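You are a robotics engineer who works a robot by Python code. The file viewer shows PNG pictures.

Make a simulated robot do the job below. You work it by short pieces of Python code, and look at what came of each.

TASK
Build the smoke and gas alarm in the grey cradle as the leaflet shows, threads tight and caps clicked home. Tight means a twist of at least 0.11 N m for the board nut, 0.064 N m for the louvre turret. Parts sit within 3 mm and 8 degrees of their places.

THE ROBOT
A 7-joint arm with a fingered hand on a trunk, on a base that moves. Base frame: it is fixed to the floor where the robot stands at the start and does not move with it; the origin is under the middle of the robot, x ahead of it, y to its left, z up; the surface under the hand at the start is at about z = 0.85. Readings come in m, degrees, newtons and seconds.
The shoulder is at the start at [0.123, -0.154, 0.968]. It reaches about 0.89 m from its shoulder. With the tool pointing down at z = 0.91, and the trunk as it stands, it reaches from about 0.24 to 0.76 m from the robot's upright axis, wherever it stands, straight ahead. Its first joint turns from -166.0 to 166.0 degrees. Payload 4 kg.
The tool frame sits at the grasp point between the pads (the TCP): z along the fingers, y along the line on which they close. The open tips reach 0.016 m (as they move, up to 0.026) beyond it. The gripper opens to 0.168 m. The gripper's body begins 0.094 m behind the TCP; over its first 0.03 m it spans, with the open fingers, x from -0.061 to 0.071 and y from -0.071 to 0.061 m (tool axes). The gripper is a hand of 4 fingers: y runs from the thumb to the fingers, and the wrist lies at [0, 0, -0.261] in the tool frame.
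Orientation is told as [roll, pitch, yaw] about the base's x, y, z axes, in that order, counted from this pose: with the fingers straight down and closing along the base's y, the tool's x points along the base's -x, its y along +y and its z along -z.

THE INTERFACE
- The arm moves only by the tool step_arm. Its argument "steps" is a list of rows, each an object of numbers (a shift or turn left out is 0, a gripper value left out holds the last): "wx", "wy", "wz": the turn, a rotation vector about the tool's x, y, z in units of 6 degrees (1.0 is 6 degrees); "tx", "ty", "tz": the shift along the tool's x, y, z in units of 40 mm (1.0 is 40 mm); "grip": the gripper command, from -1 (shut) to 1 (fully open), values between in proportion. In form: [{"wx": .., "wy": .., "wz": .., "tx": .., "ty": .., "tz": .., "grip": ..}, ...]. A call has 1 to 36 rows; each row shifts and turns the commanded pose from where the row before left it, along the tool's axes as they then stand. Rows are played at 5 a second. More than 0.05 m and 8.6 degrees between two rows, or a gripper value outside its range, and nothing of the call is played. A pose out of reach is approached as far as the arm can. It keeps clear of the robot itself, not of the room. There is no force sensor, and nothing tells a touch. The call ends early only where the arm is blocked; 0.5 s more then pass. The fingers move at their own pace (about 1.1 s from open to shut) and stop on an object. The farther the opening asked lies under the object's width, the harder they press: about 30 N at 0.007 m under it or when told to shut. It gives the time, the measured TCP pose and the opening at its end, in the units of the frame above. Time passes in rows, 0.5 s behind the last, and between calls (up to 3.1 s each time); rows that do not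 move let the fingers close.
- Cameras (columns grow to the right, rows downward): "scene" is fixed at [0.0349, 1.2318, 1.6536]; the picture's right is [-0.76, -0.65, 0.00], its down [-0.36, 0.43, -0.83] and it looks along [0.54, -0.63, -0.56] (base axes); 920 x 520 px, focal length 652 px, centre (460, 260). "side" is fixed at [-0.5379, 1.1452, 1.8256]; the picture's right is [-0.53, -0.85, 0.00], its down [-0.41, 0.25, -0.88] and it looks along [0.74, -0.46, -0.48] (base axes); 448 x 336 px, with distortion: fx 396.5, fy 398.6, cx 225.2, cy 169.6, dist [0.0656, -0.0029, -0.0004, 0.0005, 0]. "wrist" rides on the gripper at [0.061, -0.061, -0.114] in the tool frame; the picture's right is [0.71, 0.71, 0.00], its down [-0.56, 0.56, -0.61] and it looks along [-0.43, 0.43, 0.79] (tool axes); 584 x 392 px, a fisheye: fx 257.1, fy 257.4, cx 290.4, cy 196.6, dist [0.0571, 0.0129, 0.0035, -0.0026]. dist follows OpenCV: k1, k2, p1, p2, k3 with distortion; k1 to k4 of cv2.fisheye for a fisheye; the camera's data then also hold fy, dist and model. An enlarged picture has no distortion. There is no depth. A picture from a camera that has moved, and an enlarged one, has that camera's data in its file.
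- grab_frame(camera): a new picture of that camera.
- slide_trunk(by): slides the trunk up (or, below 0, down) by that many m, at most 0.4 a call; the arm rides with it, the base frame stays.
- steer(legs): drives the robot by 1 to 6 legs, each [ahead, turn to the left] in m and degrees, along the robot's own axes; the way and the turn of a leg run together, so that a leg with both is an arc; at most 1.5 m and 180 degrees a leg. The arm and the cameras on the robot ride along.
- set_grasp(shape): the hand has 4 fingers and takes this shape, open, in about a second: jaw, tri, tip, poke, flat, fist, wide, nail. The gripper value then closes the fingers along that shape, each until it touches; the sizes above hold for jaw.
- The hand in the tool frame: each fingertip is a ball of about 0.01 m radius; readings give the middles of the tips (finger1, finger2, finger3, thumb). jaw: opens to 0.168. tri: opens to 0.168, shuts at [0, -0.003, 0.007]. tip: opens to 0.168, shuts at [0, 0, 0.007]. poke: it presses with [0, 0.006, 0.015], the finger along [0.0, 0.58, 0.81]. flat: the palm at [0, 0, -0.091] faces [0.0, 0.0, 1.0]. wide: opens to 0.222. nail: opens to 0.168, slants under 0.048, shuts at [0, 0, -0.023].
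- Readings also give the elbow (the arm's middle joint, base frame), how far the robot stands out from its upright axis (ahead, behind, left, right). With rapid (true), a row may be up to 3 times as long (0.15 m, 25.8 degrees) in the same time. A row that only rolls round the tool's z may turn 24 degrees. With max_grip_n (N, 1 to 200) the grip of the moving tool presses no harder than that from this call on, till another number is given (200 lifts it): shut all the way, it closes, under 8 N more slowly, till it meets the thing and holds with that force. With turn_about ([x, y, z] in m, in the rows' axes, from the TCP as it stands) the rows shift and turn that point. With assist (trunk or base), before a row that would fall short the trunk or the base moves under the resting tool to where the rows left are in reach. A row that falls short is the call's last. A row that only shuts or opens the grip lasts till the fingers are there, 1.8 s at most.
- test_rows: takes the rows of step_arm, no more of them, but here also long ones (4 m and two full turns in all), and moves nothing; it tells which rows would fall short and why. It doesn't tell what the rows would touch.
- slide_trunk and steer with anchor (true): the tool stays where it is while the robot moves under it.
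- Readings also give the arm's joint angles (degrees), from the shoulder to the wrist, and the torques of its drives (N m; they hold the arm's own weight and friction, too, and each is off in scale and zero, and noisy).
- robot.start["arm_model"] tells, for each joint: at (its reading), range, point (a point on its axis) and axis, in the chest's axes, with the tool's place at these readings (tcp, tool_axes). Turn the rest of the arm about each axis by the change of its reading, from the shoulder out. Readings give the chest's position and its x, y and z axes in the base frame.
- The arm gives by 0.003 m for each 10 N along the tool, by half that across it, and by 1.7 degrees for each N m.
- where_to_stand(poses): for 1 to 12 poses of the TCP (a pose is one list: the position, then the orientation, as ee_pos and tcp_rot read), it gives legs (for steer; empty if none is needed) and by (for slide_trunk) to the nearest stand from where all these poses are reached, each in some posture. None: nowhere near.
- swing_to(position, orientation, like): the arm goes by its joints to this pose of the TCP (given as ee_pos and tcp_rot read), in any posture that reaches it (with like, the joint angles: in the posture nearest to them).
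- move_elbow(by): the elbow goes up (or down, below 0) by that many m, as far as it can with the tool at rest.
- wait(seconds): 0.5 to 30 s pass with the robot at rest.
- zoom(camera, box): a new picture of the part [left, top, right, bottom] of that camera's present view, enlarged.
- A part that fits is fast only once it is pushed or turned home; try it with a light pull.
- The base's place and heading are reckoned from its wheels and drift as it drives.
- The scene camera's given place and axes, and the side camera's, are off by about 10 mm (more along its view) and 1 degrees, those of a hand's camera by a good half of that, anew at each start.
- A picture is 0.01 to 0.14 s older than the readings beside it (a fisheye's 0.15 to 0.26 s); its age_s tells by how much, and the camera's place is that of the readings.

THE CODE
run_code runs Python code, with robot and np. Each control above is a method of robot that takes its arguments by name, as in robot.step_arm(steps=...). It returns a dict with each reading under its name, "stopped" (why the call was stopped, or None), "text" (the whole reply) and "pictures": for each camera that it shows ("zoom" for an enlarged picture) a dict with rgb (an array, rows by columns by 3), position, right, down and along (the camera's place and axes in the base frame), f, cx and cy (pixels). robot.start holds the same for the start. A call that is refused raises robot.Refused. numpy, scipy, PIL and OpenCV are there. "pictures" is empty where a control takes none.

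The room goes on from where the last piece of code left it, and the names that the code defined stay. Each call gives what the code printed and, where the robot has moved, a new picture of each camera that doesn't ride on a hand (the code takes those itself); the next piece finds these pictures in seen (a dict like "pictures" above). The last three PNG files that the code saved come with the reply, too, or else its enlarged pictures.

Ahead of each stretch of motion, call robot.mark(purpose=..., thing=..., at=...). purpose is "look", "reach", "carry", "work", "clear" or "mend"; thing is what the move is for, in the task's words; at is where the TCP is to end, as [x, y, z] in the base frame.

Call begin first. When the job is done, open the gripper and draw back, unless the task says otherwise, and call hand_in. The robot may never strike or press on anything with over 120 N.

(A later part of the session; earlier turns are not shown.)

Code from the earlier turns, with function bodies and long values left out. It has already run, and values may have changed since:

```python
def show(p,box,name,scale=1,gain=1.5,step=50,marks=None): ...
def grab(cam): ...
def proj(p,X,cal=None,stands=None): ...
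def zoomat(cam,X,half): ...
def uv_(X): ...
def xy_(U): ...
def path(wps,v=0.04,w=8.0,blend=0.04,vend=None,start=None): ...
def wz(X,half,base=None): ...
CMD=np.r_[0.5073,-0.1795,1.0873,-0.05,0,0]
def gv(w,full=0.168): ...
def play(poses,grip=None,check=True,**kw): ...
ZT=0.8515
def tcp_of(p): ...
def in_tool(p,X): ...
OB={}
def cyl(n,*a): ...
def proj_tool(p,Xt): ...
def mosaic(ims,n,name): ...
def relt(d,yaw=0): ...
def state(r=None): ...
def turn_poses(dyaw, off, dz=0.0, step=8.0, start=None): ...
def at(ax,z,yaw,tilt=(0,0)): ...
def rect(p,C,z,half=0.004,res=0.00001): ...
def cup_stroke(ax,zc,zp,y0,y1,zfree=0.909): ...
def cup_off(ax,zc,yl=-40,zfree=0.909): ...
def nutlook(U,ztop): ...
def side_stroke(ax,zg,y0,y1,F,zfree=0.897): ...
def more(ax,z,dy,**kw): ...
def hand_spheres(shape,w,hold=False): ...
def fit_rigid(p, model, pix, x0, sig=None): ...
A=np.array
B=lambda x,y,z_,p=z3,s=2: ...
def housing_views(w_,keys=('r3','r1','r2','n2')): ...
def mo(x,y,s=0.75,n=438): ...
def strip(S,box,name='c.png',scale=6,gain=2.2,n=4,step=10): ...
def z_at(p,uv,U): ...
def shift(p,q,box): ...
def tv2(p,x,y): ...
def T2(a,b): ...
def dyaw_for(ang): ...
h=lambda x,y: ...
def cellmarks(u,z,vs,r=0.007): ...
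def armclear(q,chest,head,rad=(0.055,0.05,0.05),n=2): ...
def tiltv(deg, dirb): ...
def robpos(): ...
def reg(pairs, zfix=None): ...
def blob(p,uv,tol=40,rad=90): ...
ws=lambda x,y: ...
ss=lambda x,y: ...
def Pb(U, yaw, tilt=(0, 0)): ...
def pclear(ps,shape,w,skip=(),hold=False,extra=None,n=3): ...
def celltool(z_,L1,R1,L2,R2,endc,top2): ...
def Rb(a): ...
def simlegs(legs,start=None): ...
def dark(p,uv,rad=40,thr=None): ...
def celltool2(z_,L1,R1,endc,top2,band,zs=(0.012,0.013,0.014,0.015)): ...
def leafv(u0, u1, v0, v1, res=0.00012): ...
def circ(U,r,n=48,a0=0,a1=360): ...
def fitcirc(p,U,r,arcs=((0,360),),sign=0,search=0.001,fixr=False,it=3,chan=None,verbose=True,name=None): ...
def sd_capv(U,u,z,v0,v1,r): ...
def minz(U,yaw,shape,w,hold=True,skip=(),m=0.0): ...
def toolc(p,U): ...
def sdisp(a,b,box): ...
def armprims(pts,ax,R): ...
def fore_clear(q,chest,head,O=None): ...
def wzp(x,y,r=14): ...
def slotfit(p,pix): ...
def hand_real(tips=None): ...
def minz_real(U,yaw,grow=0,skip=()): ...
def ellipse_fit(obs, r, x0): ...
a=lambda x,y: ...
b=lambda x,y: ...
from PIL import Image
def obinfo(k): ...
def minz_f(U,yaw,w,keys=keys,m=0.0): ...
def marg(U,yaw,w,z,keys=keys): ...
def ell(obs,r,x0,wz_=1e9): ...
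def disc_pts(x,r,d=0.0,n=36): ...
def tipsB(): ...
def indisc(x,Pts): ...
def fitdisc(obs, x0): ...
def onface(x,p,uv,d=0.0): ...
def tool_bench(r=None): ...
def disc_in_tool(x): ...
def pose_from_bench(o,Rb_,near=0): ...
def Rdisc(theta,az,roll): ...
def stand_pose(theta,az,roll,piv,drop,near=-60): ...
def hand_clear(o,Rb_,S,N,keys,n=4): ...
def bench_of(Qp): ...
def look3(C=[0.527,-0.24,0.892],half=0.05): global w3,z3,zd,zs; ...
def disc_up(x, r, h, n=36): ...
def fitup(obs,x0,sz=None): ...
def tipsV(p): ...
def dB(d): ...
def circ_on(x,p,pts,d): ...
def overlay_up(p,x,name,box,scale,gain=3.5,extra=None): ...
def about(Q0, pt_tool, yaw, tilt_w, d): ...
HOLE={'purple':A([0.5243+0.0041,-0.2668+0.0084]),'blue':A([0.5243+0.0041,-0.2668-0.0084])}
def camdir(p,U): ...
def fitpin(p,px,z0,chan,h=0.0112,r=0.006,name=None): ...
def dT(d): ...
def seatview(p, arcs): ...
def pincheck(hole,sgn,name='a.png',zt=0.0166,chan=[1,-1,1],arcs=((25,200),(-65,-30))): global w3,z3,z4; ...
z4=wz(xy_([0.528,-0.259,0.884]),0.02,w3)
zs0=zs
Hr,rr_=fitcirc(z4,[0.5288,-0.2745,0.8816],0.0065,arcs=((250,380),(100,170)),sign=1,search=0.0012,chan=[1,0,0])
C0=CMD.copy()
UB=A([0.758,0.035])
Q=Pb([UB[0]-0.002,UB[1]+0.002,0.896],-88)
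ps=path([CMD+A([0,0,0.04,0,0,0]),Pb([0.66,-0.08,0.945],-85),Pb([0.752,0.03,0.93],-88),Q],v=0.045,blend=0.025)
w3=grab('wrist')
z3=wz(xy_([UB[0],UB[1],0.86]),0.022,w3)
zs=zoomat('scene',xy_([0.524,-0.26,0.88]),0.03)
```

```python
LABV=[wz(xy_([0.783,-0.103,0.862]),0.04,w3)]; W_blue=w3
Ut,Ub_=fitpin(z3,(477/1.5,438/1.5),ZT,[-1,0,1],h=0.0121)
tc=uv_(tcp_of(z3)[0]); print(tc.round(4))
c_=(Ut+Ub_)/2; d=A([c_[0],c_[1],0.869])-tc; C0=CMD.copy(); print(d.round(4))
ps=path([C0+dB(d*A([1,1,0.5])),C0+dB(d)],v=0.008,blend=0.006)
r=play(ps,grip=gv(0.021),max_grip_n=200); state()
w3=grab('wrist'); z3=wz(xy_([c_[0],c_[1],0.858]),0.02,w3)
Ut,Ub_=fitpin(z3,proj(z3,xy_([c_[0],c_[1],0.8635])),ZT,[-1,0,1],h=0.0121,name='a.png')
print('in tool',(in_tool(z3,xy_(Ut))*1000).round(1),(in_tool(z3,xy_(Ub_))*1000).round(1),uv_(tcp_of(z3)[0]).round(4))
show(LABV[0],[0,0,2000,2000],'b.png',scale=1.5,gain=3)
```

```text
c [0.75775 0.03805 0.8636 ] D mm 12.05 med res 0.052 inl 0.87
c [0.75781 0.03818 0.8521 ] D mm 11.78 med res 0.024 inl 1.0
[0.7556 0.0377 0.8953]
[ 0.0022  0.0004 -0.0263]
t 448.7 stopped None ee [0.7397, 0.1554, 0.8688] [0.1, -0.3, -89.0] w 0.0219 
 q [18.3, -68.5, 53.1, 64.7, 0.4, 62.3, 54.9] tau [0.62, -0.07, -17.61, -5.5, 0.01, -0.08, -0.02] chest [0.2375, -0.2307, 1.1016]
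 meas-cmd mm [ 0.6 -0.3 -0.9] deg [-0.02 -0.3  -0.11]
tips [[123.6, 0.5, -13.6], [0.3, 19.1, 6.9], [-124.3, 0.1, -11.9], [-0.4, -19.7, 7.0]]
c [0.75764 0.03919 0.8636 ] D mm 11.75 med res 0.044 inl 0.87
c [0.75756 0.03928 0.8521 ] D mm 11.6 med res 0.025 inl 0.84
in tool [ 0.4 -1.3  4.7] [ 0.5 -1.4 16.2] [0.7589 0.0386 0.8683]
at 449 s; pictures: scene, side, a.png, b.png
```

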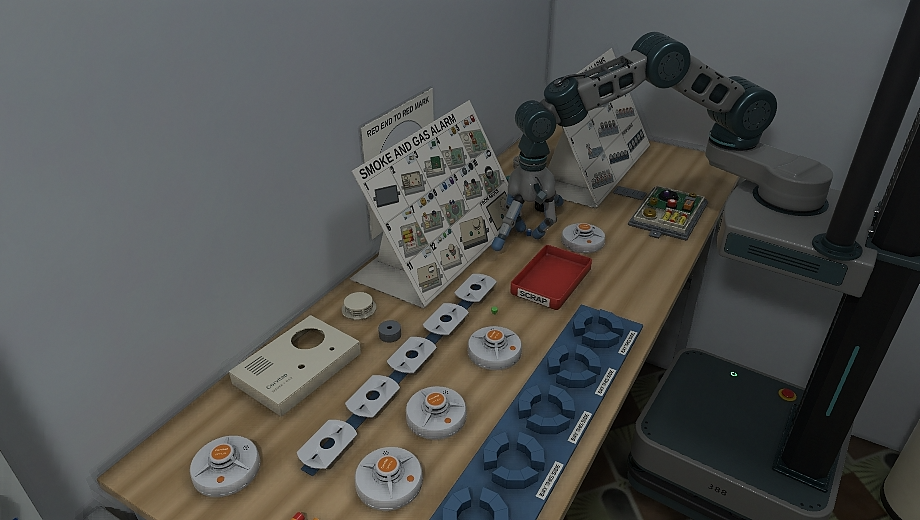

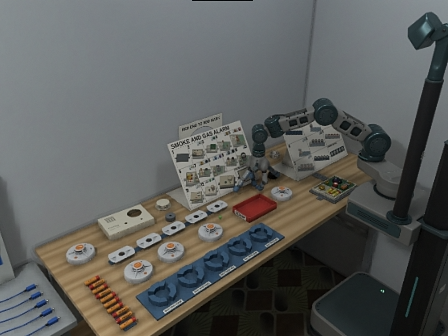

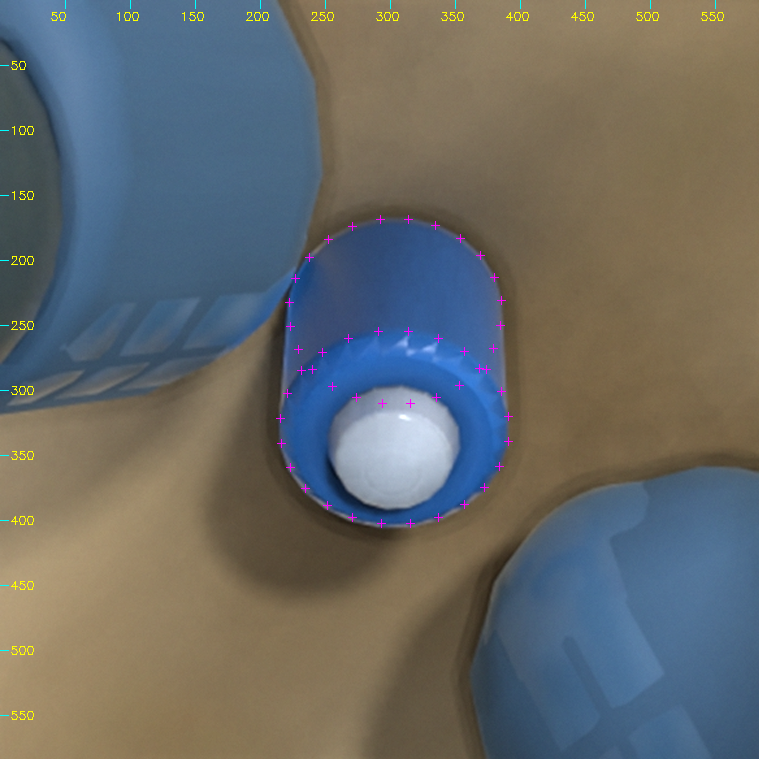

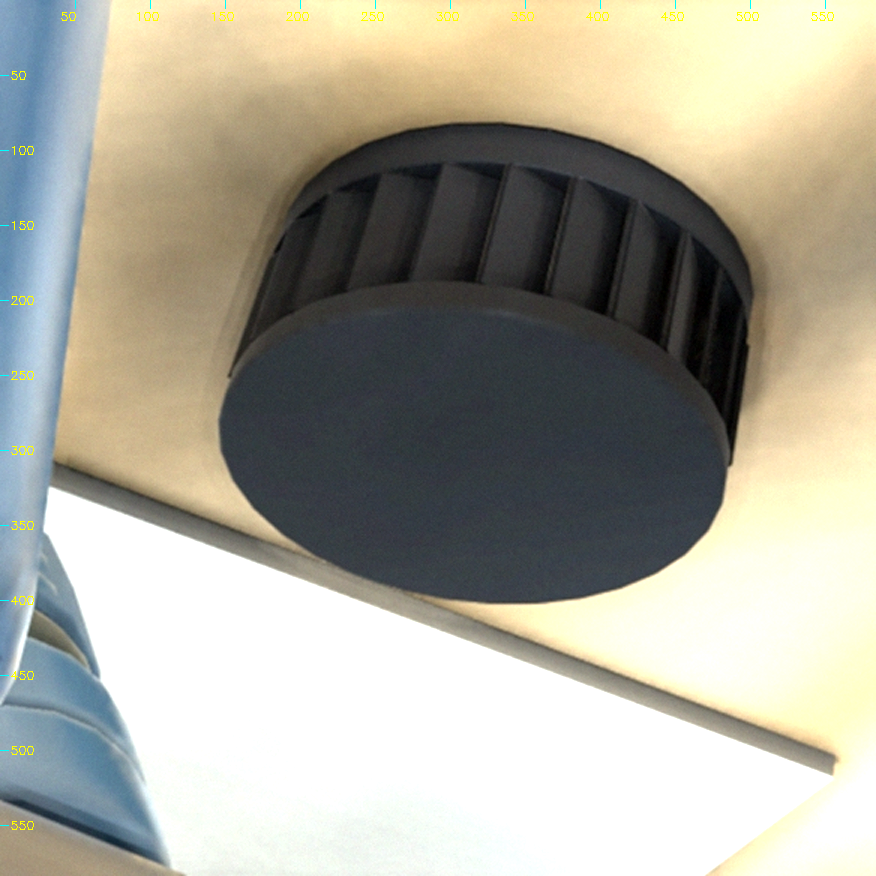

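```python
C1=CMD+dT([0.0003,-0.0012,-0.0006])
r=play([C1]*8,grip=[gv(0.021)]+[-1]*7,max_grip_n=4); state()
w3=grab('wrist'); z3=wz(xy_([c_[0],c_[1],0.858]),0.02,w3); show(z3,[0,0,2000,2000],'a.png',scale=1.3)
```

```text
t 451.1 stopped None ee [0.7389, 0.1554, 0.8703] [0.1, -0.2, -89.0] w 0.0073 
 q [18.4, -68.8, 52.9, 64.9, 0.4, 62.2, 55.1] tau [0.36, -0.04, -17.07, -5.73, -0.08, -0.06, 0.02] chest [0.2374, -0.2307, 1.1016]
 meas-cmd mm [ 1.  -0.6  0. ] deg [-0.02 -0.2  -0.1 ]
tips [[106.6, 0.6, -0.3], [-0.3, 16.2, 7.2], [-108.2, -0.3, -0.2], [0.2, -12.7, 6.6]]
at 451 s; pictures: scene, side, a.png
```

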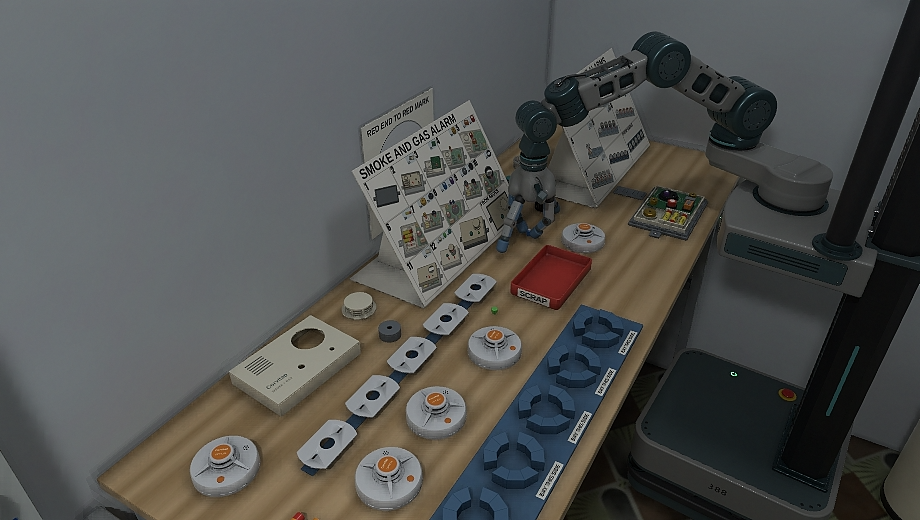

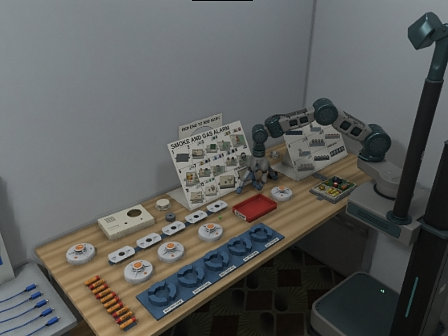

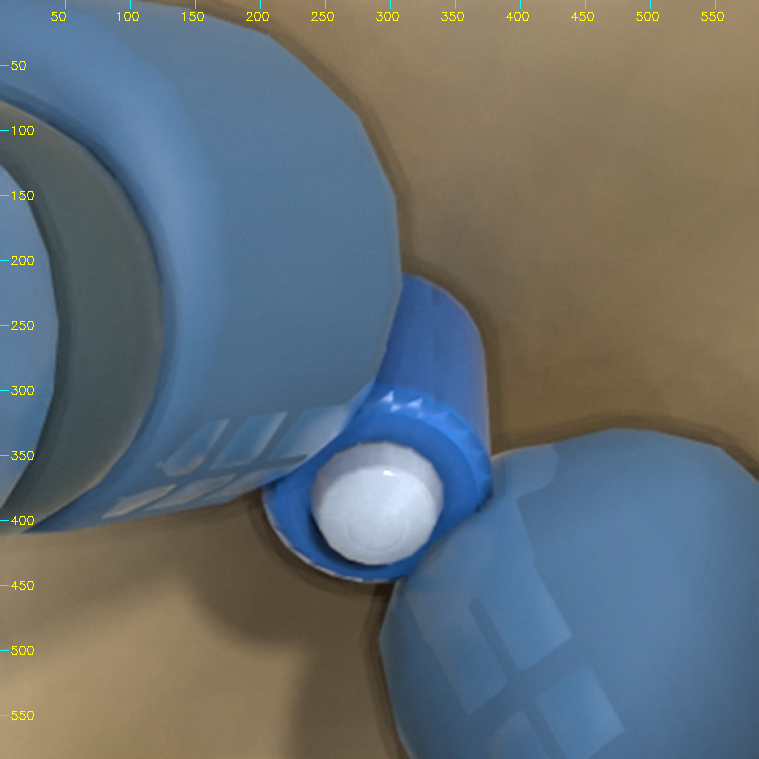

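```python
OB.pop('blue',None)
robot.mark(purpose='carry',thing='blue receiver',at=[float(x) for x in Pb([*HOLE['blue'],0.898],-80)[:3]])
Q=Pb([HOLE['blue'][0],HOLE['blue'][1]+0.001,0.9045],-80)
ps=path([CMD+dB([-0.006,0,0.06]),Pb([0.64,-0.10,0.945],-84),Pb([HOLE['blue'][0]+0.003,HOLE['blue'][1]+0.003,0.932],-80),Q],v=0.04,blend=0.025)
print(len(ps),pclear(ps[1:],'tip',0.012,hold=True,n=5))
r=play(ps,grip=-1,max_grip_n=4); state()
pincheck(HOLE['blue'],-1,chan=[-1,0,1])
```

```text
14 [(6.2, 'boss', 'th9', 12), (8.2, 'purpleS', 'f29', 12), (9.6, 'purpleT', 'f29', 12), (11.8, 'flange', 'f29', 12), (22.7, 'L2', 'f3b9', 3)]
t 454.4 stopped None ee [0.5605, -0.1879, 0.9025] [0.2, 0.0, -81.1] w 0.0073 
 q [70.2, -109.1, 4.2, 136.2, 0.2, 39.4, 35.8] tau [0.58, -0.56, -7.37, -4.12, 0.03, -0.07, 0.03] chest [0.2373, -0.231, 1.1018]
 meas-cmd mm [ 0.7 -0.4 -2. ] deg [-0.12  0.03 -0.2 ]
tips [[106.6, 0.6, -0.3], [-0.3, 16.2, 7.2], [-106.4, 0.2, 0.3], [0.2, -12.7, 6.6]]
c [ 0.52492 -0.26523  0.8723 ] D mm 55.87 med res 0.015 inl 1.0
 circle by scale [ 0.5248 -0.2651  0.8726]
c [ 0.52743 -0.2741   0.88743] D mm 12.0 med res 0.022 inl 1.0
hole [ 0.5289 -0.2735  0.8819] foot-hole mm [-1.5 -0.6  4.9] tcp [ 0.5268 -0.2736  0.9034]
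at 454 s; pictures: scene, side, a.png
```

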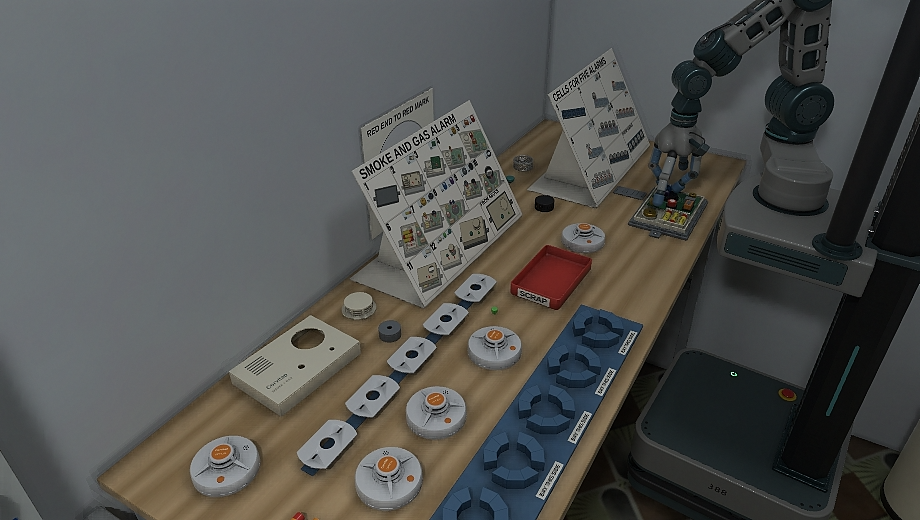

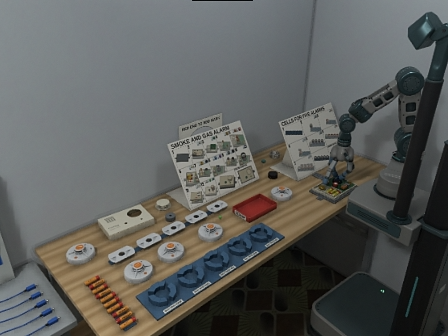

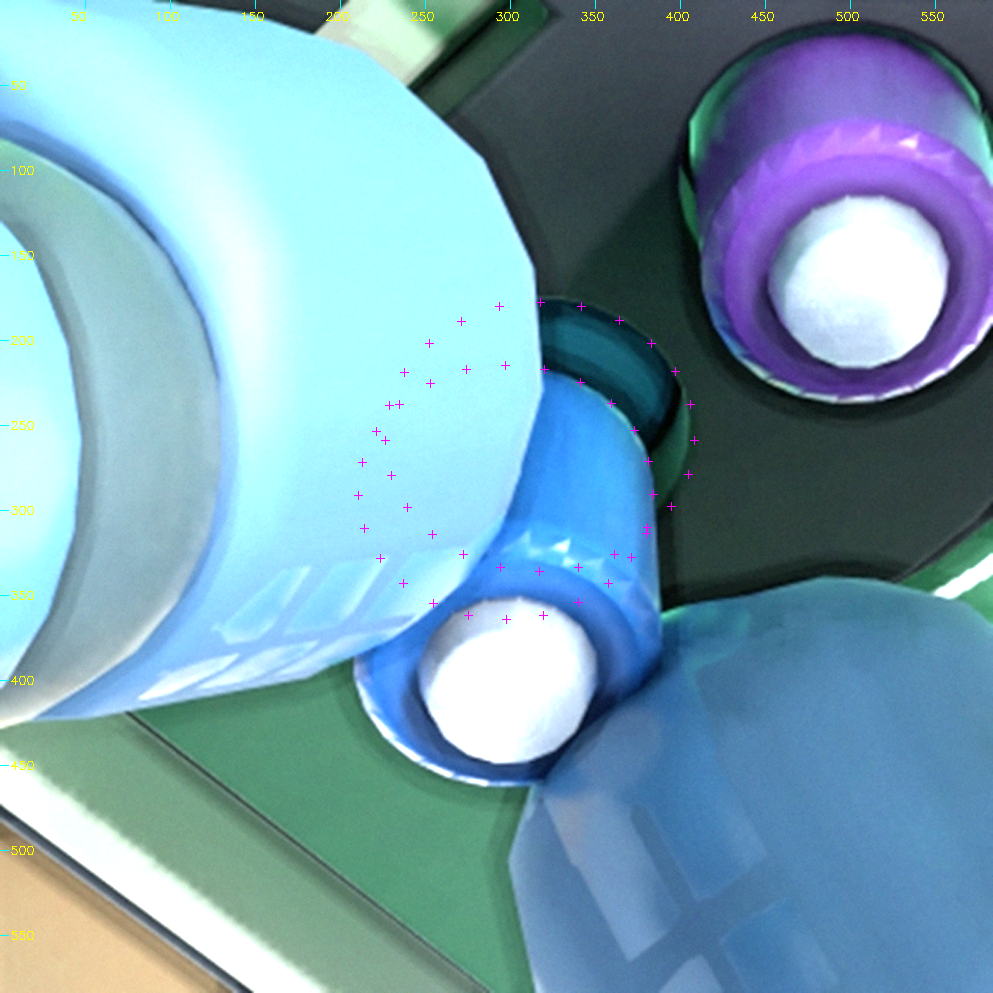

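```python
C0=CMD.copy(); d=A([0.0012,0.0007,-0.0048])
r=play([C0+dB(d*A([.8,.8,.3])),C0+dB(d*A([1,1,.65])),C0+dB(d)],grip=-1,max_grip_n=4)
pincheck(HOLE['blue'],-1,chan=[-1,0,1])
```

```text
t 455.4 stopped None ee [0.5594, -0.1872, 0.8977] [0.2, -0.1, -81.1] w 0.0073 
 q [70.0, -108.9, 5.2, 136.3, 0.2, 38.4, 35.8] tau [-0.13, 0.27, -7.1, -4.23, -0.04, -0.1, 0.0] chest [0.2373, -0.2309, 1.1018]
 meas-cmd mm [-1.5 -0.6 -2. ] deg [-0.12 -0.07 -0.21]
c [ 0.52586 -0.26433  0.8723 ] D mm 55.72 med res 0.019 inl 0.97
 circle by scale [ 0.5259 -0.2643  0.8723]
c [ 0.52933 -0.27277  0.88305] D mm 12.0 med res 0.025 inl 0.79
hole [ 0.53   -0.2727  0.8816] foot-hole mm [-0.7 -0.   0.9] tcp [ 0.5287 -0.2723  0.899 ]
at 455 s; pictures: scene, side, a.png
```

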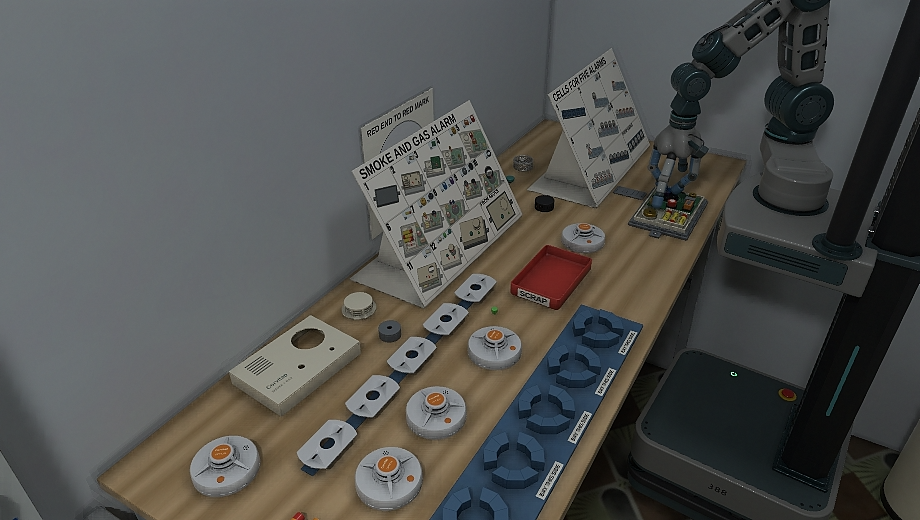

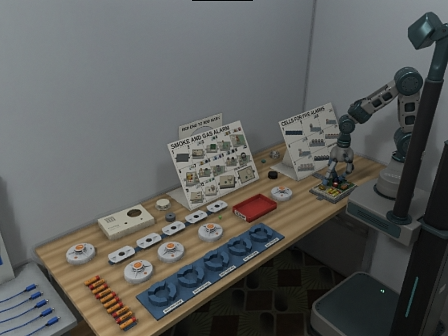

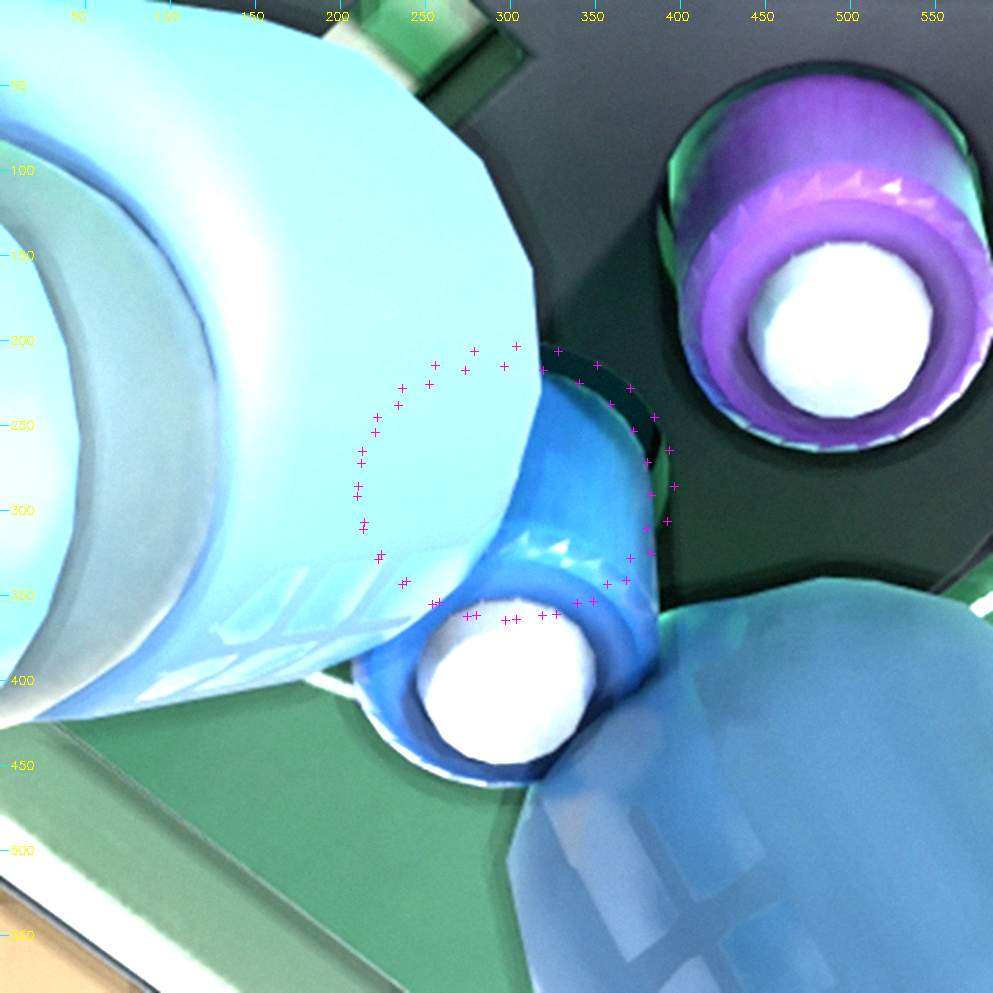

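```python
C0=CMD.copy(); d=A([0.0002,0.0003,-0.002])
r=play([C0+dB(d*A([1,1,.4])),C0+dB(d)],grip=-1,max_grip_n=4)
pincheck(HOLE['blue'],-1,chan=[-1,0,1])
```

```text
t 456.1 stopped None ee [0.561, -0.1855, 0.8986] [0.2, 0.0, -81.1] w 0.0073 
 q [69.8, -108.8, 5.4, 136.2, 0.2, 38.2, 35.9] tau [0.11, -0.06, -6.69, -3.8, 0.04, -0.33, 0.04] chest [0.2371, -0.231, 1.1018]
 meas-cmd mm [-0.1  0.8  0.9] deg [-0.12  0.03 -0.2 ]
c [ 0.52489 -0.26473  0.8723 ] D mm 55.8 med res 0.016 inl 0.97
 circle by scale [ 0.5248 -0.2647  0.8725]
c [ 0.52936 -0.27288  0.88206] D mm 12.0 med res 0.069 inl 0.75
hole [ 0.5289 -0.2731  0.8818] foot-hole mm [ 0.4  0.2 -0.3] tcp [ 0.5286 -0.2719  0.8981]
at 456 s; pictures: scene, side, a.png
```

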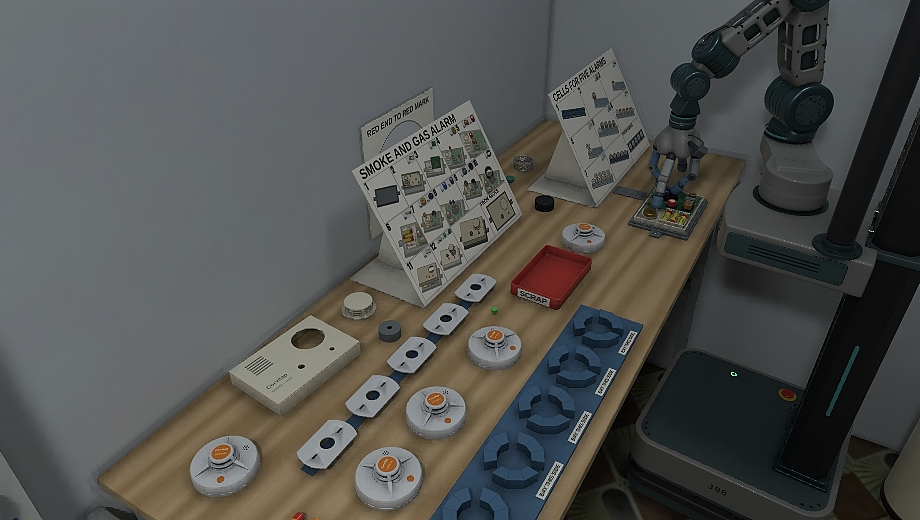

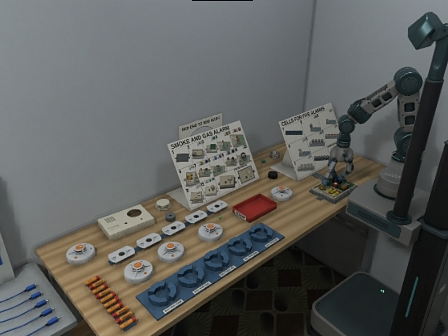

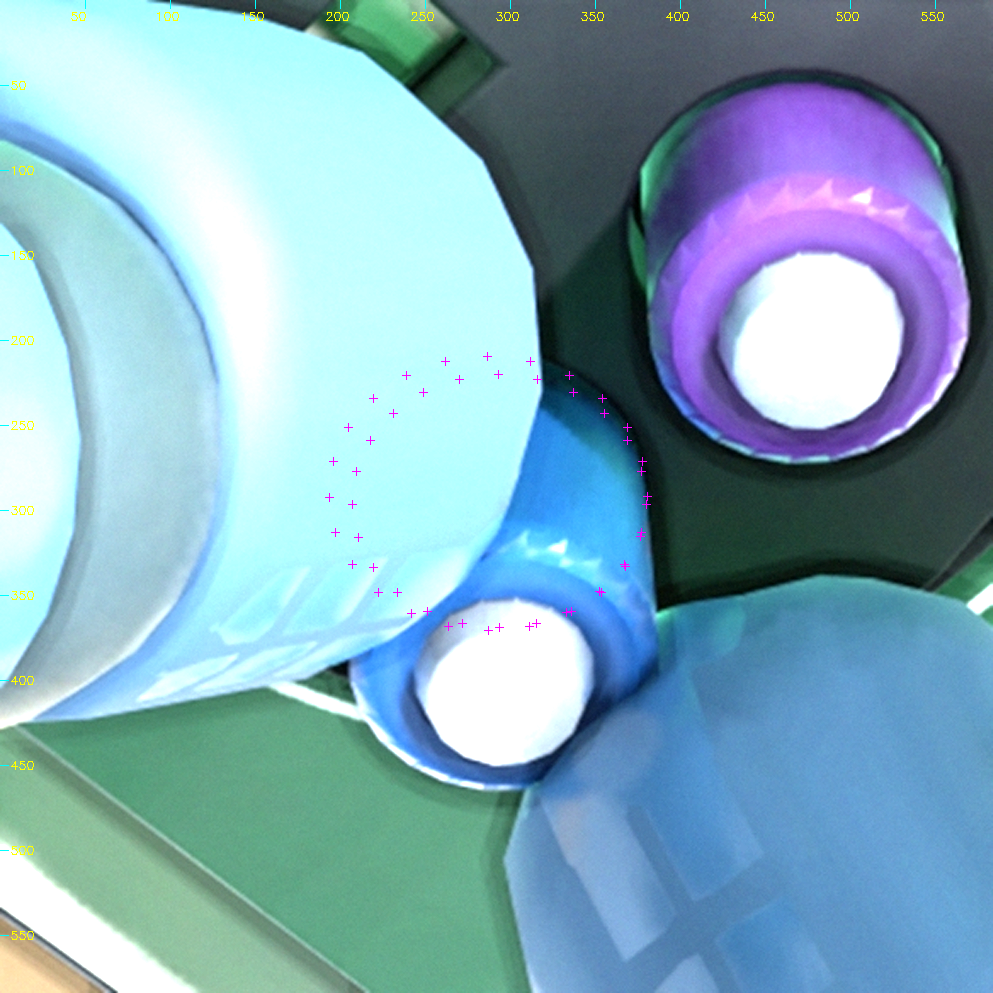

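```python
C0=CMD.copy(); d=A([-0.0005,-0.0005,0.0])
r=play([C0+dB(d)],grip=-1,max_grip_n=4)
pincheck(HOLE['blue'],-1,chan=[-1,0,1])
```

```text
t 456.6 stopped None ee [0.5609, -0.186, 0.8985] [0.2, 0.0, -81.0] w 0.0072 
 q [70.0, -108.7, 5.3, 136.4, 0.1, 38.1, 35.7] tau [1.17, 0.83, -6.63, -3.27, 0.18, 0.09, -0.08] chest [0.2372, -0.2308, 1.1018]
 meas-cmd mm [0.3 0.8 0.8] deg [-0.02  0.03 -0.2 ]
c [ 0.52482 -0.26542  0.8723 ] D mm 55.72 med res 0.031 inl 0.97
 circle by scale [ 0.5248 -0.2654  0.8722]
c [ 0.52827 -0.27326  0.88181] D mm 12.0 med res 0.183 inl 0.48
hole [ 0.5289 -0.2738  0.8815] foot-hole mm [-0.7  0.6 -0.3] tcp [ 0.5285 -0.2727  0.8978]
at 457 s; pictures: scene, side, a.png
```

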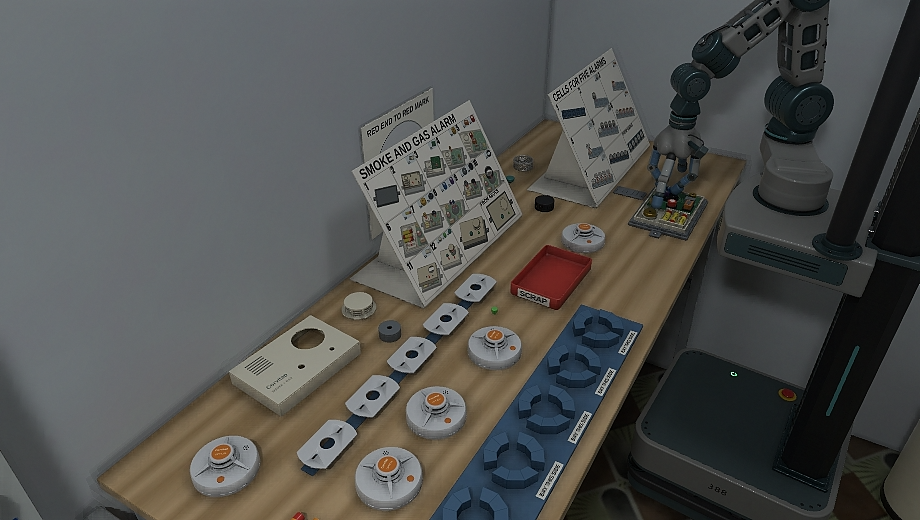

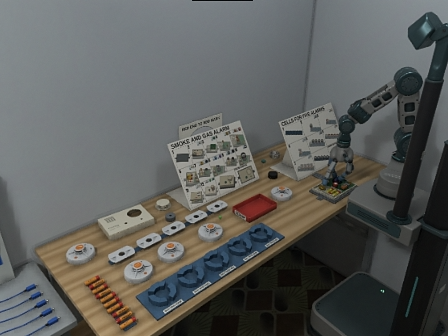

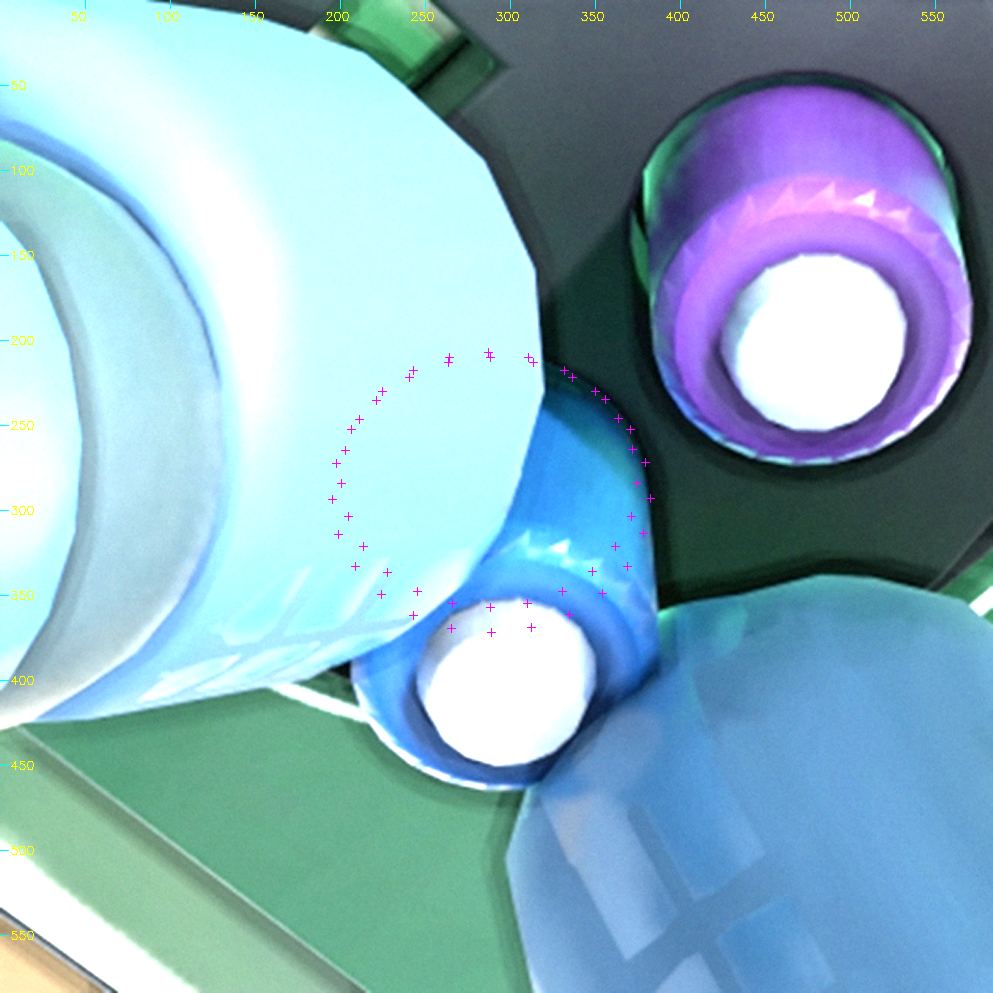

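```python
C0=CMD.copy()
r=play([C0+dB([0,0,0.0012])],grip=-1,max_grip_n=4)
pincheck(HOLE['blue'],-1,chan=[-1,0,1])
```

```text
t 456.9 stopped None ee [0.56, -0.1869, 0.8978] [0.2, 0.0, -81.1] w 0.0072 
 q [69.9, -108.7, 5.3, 136.3, 0.1, 38.2, 35.8] tau [0.0, -0.2, -7.51, -4.74, 0.03, 0.09, 0.01] chest [0.2373, -0.2308, 1.1017]
 meas-cmd mm [-0.6 -0.1 -1.1] deg [-0.12  0.03 -0.2 ]
c [ 0.52505 -0.26517  0.8723 ] D mm 55.79 med res 0.018 inl 0.98
 circle by scale [ 0.525  -0.2651  0.8724]
c [ 0.52953 -0.27371  0.88189] D mm 12.0 med res 0.036 inl 0.88
hole [ 0.5291 -0.2735  0.8817] foot-hole mm [ 0.4 -0.2 -0.4] tcp [ 0.5285 -0.2729  0.8979]
at 457 s; pictures: scene, side, a.png
```

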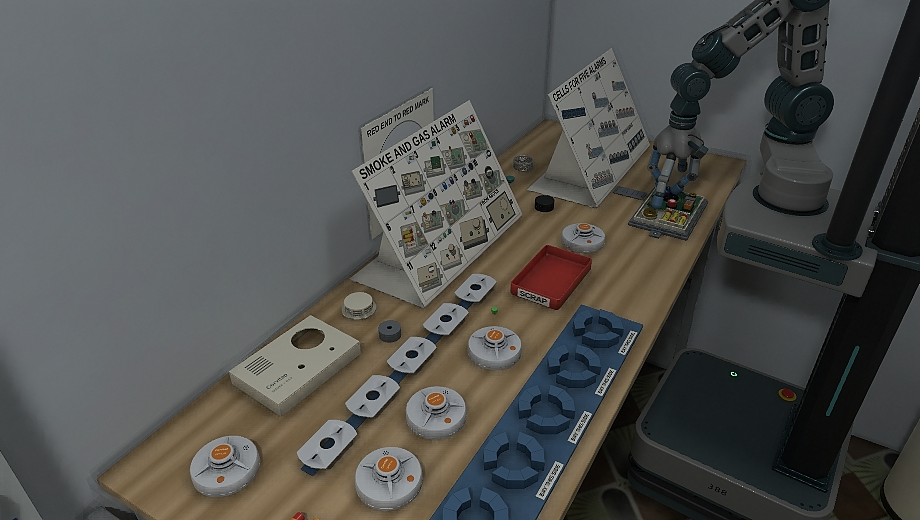

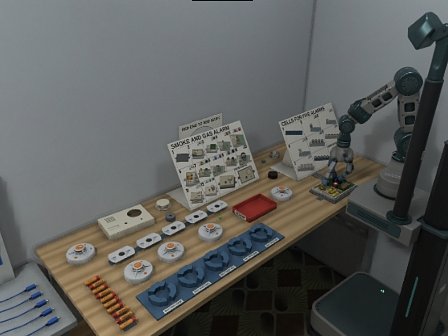

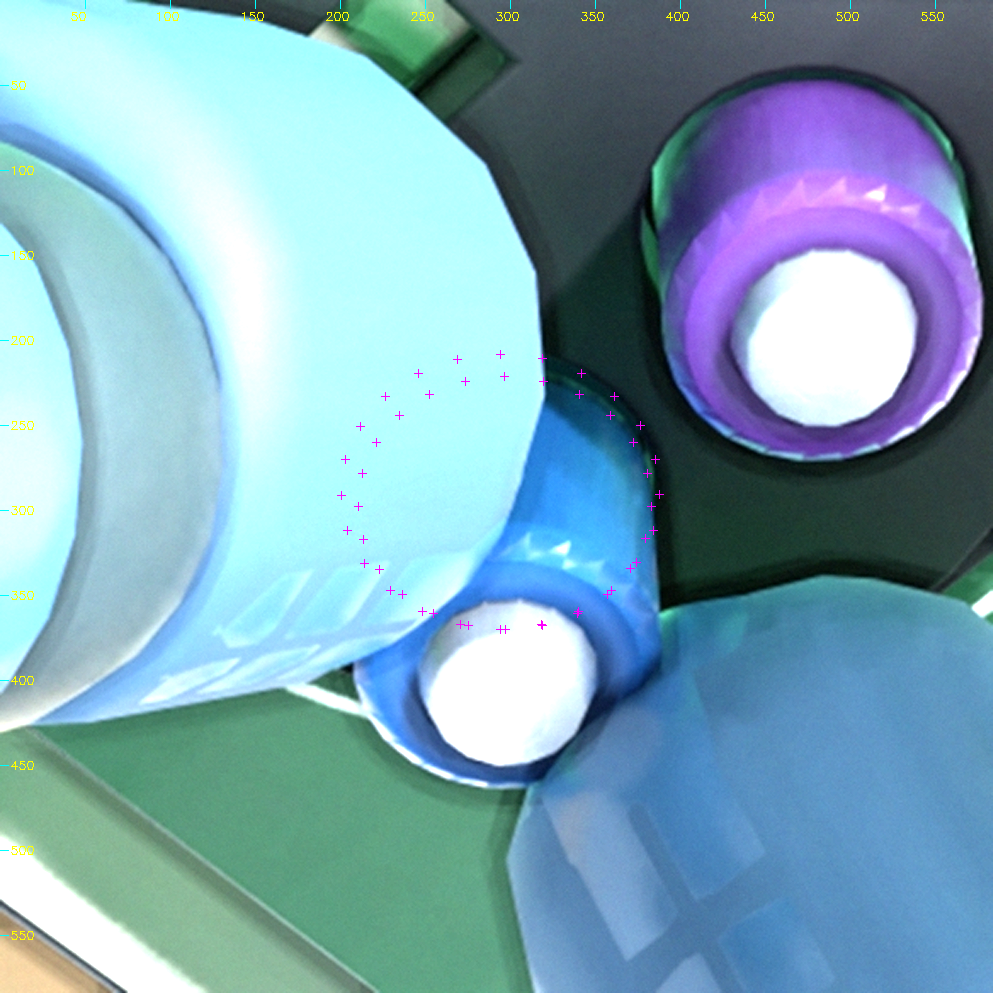

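```python
C0=CMD.copy()
r=play([C0+dB([-0.0006,0.0001,0]),C0+dB([-0.0006,0.0001,-0.0011])],grip=-1,max_grip_n=4)
pincheck(HOLE['blue'],-1,chan=[-1,0,1])
```

```text
t 457.8 stopped None ee [0.5595, -0.1874, 0.8974] [0.2, 0.0, -81.1] w 0.0084 
 q [70.0, -108.8, 5.3, 136.5, 0.2, 38.1, 35.8] tau [-0.21, 0.12, -6.56, -3.88, -0.14, 0.02, -0.02] chest [0.2373, -0.2309, 1.1018]
 meas-cmd mm [-0.5 -0.6 -0.4] deg [-0.12  0.03 -0.2 ]
c [ 0.52508 -0.26495  0.8723 ] D mm 55.63 med res 0.017 inl 0.98
 circle by scale [ 0.5252 -0.265   0.872 ]
c [ 0.52874 -0.27378  0.88157] D mm 12.0 med res 0.084 inl 0.64
hole [ 0.5293 -0.2734  0.8813] foot-hole mm [-0.5 -0.3 -0.4] tcp [ 0.5279 -0.2733  0.8976]
at 458 s; pictures: scene, side, a.png
```

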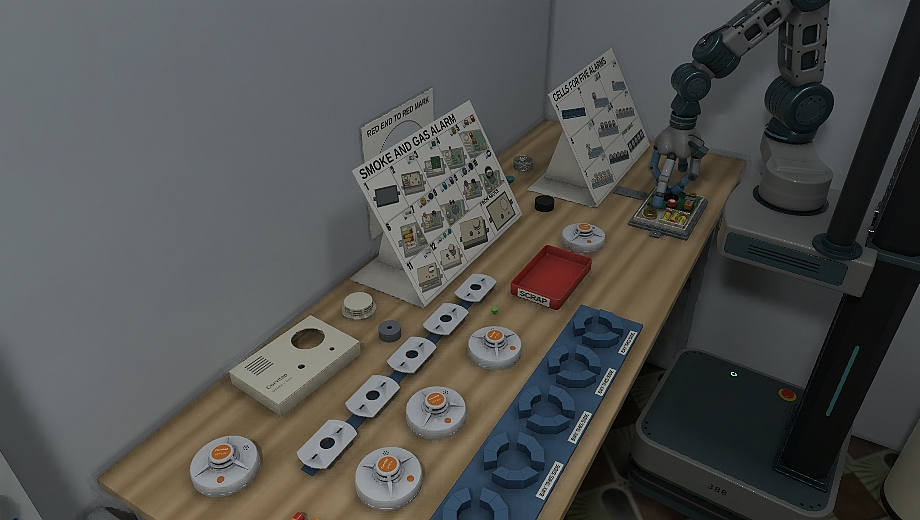

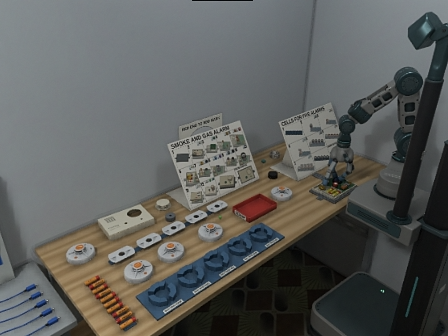

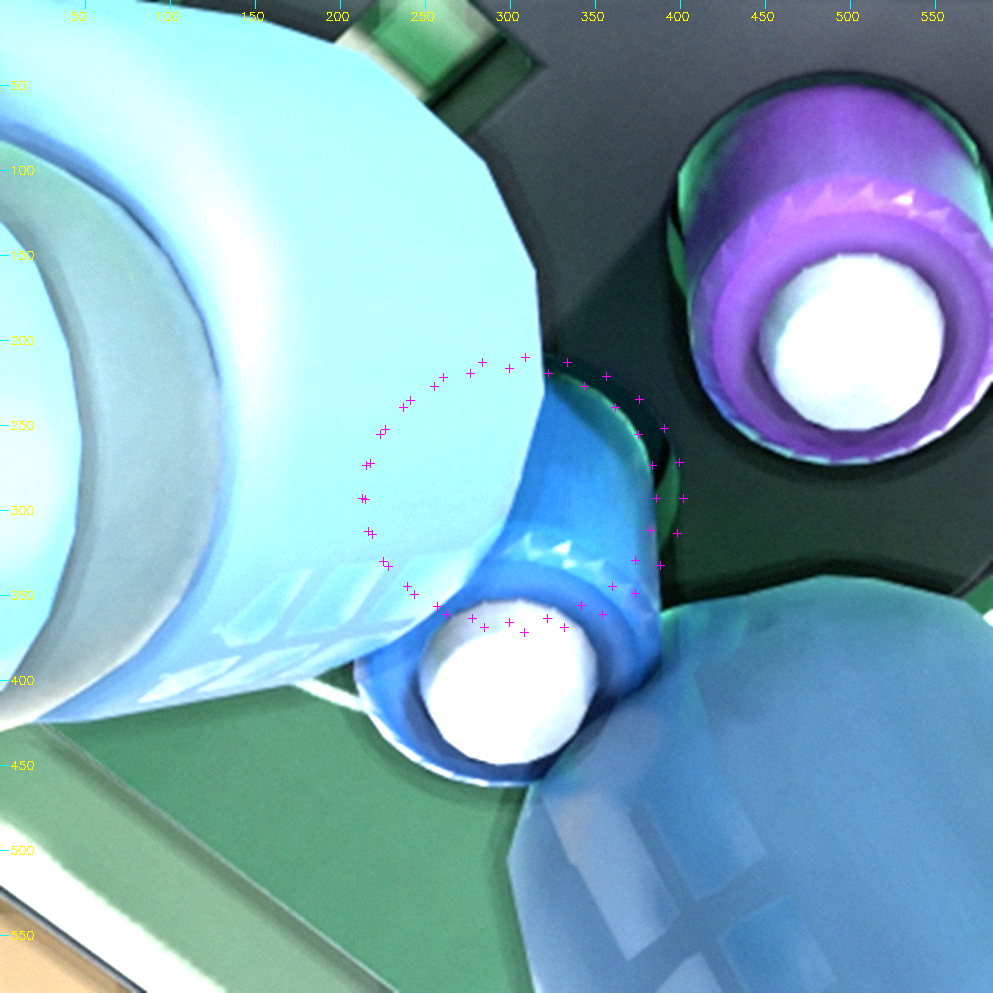

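```python
r=play([CMD.copy()],grip=gv(0.021),max_grip_n=4); state()
w3=grab('wrist'); z4=wz(xy_([0.528,-0.267,0.884]),0.022,w3); show(z4,[0,0,2000,2000],'a.png',scale=1.5,gain=2.6)
zs=zoomat('scene',xy_([0.524,-0.26,0.88]),0.03); zd=zoomat('side',xy_([0.524,-0.26,0.88]),0.03)
i1=show(zs,[370,170,550,320],None,scale=5,gain=3.5); i2=show(zd,[180,130,270,205],None,scale=10,gain=3.2); Image.fromarray(np.hstack([i1,i2])).save('b.png')
```

```text
t 459.1 stopped None ee [0.5597, -0.1881, 0.8967] [0.2, -0.1, -81.1] w 0.0227 
 q [70.0, -108.8, 5.3, 136.6, 0.2, 38.0, 35.8] tau [0.32, -0.21, -7.17, -4.22, 0.0, -0.01, -0.01] chest [0.2373, -0.2309, 1.1017]
 meas-cmd mm [-0.3 -1.3 -1.1] deg [-0.12 -0.07 -0.21]
tips [[123.1, 0.0, -12.0], [-0.1, 20.0, 5.6], [-123.8, 0.3, -11.8], [-0.1, -21.4, 7.0]]
at 459 s; pictures: scene, side, a.png, b.png
```

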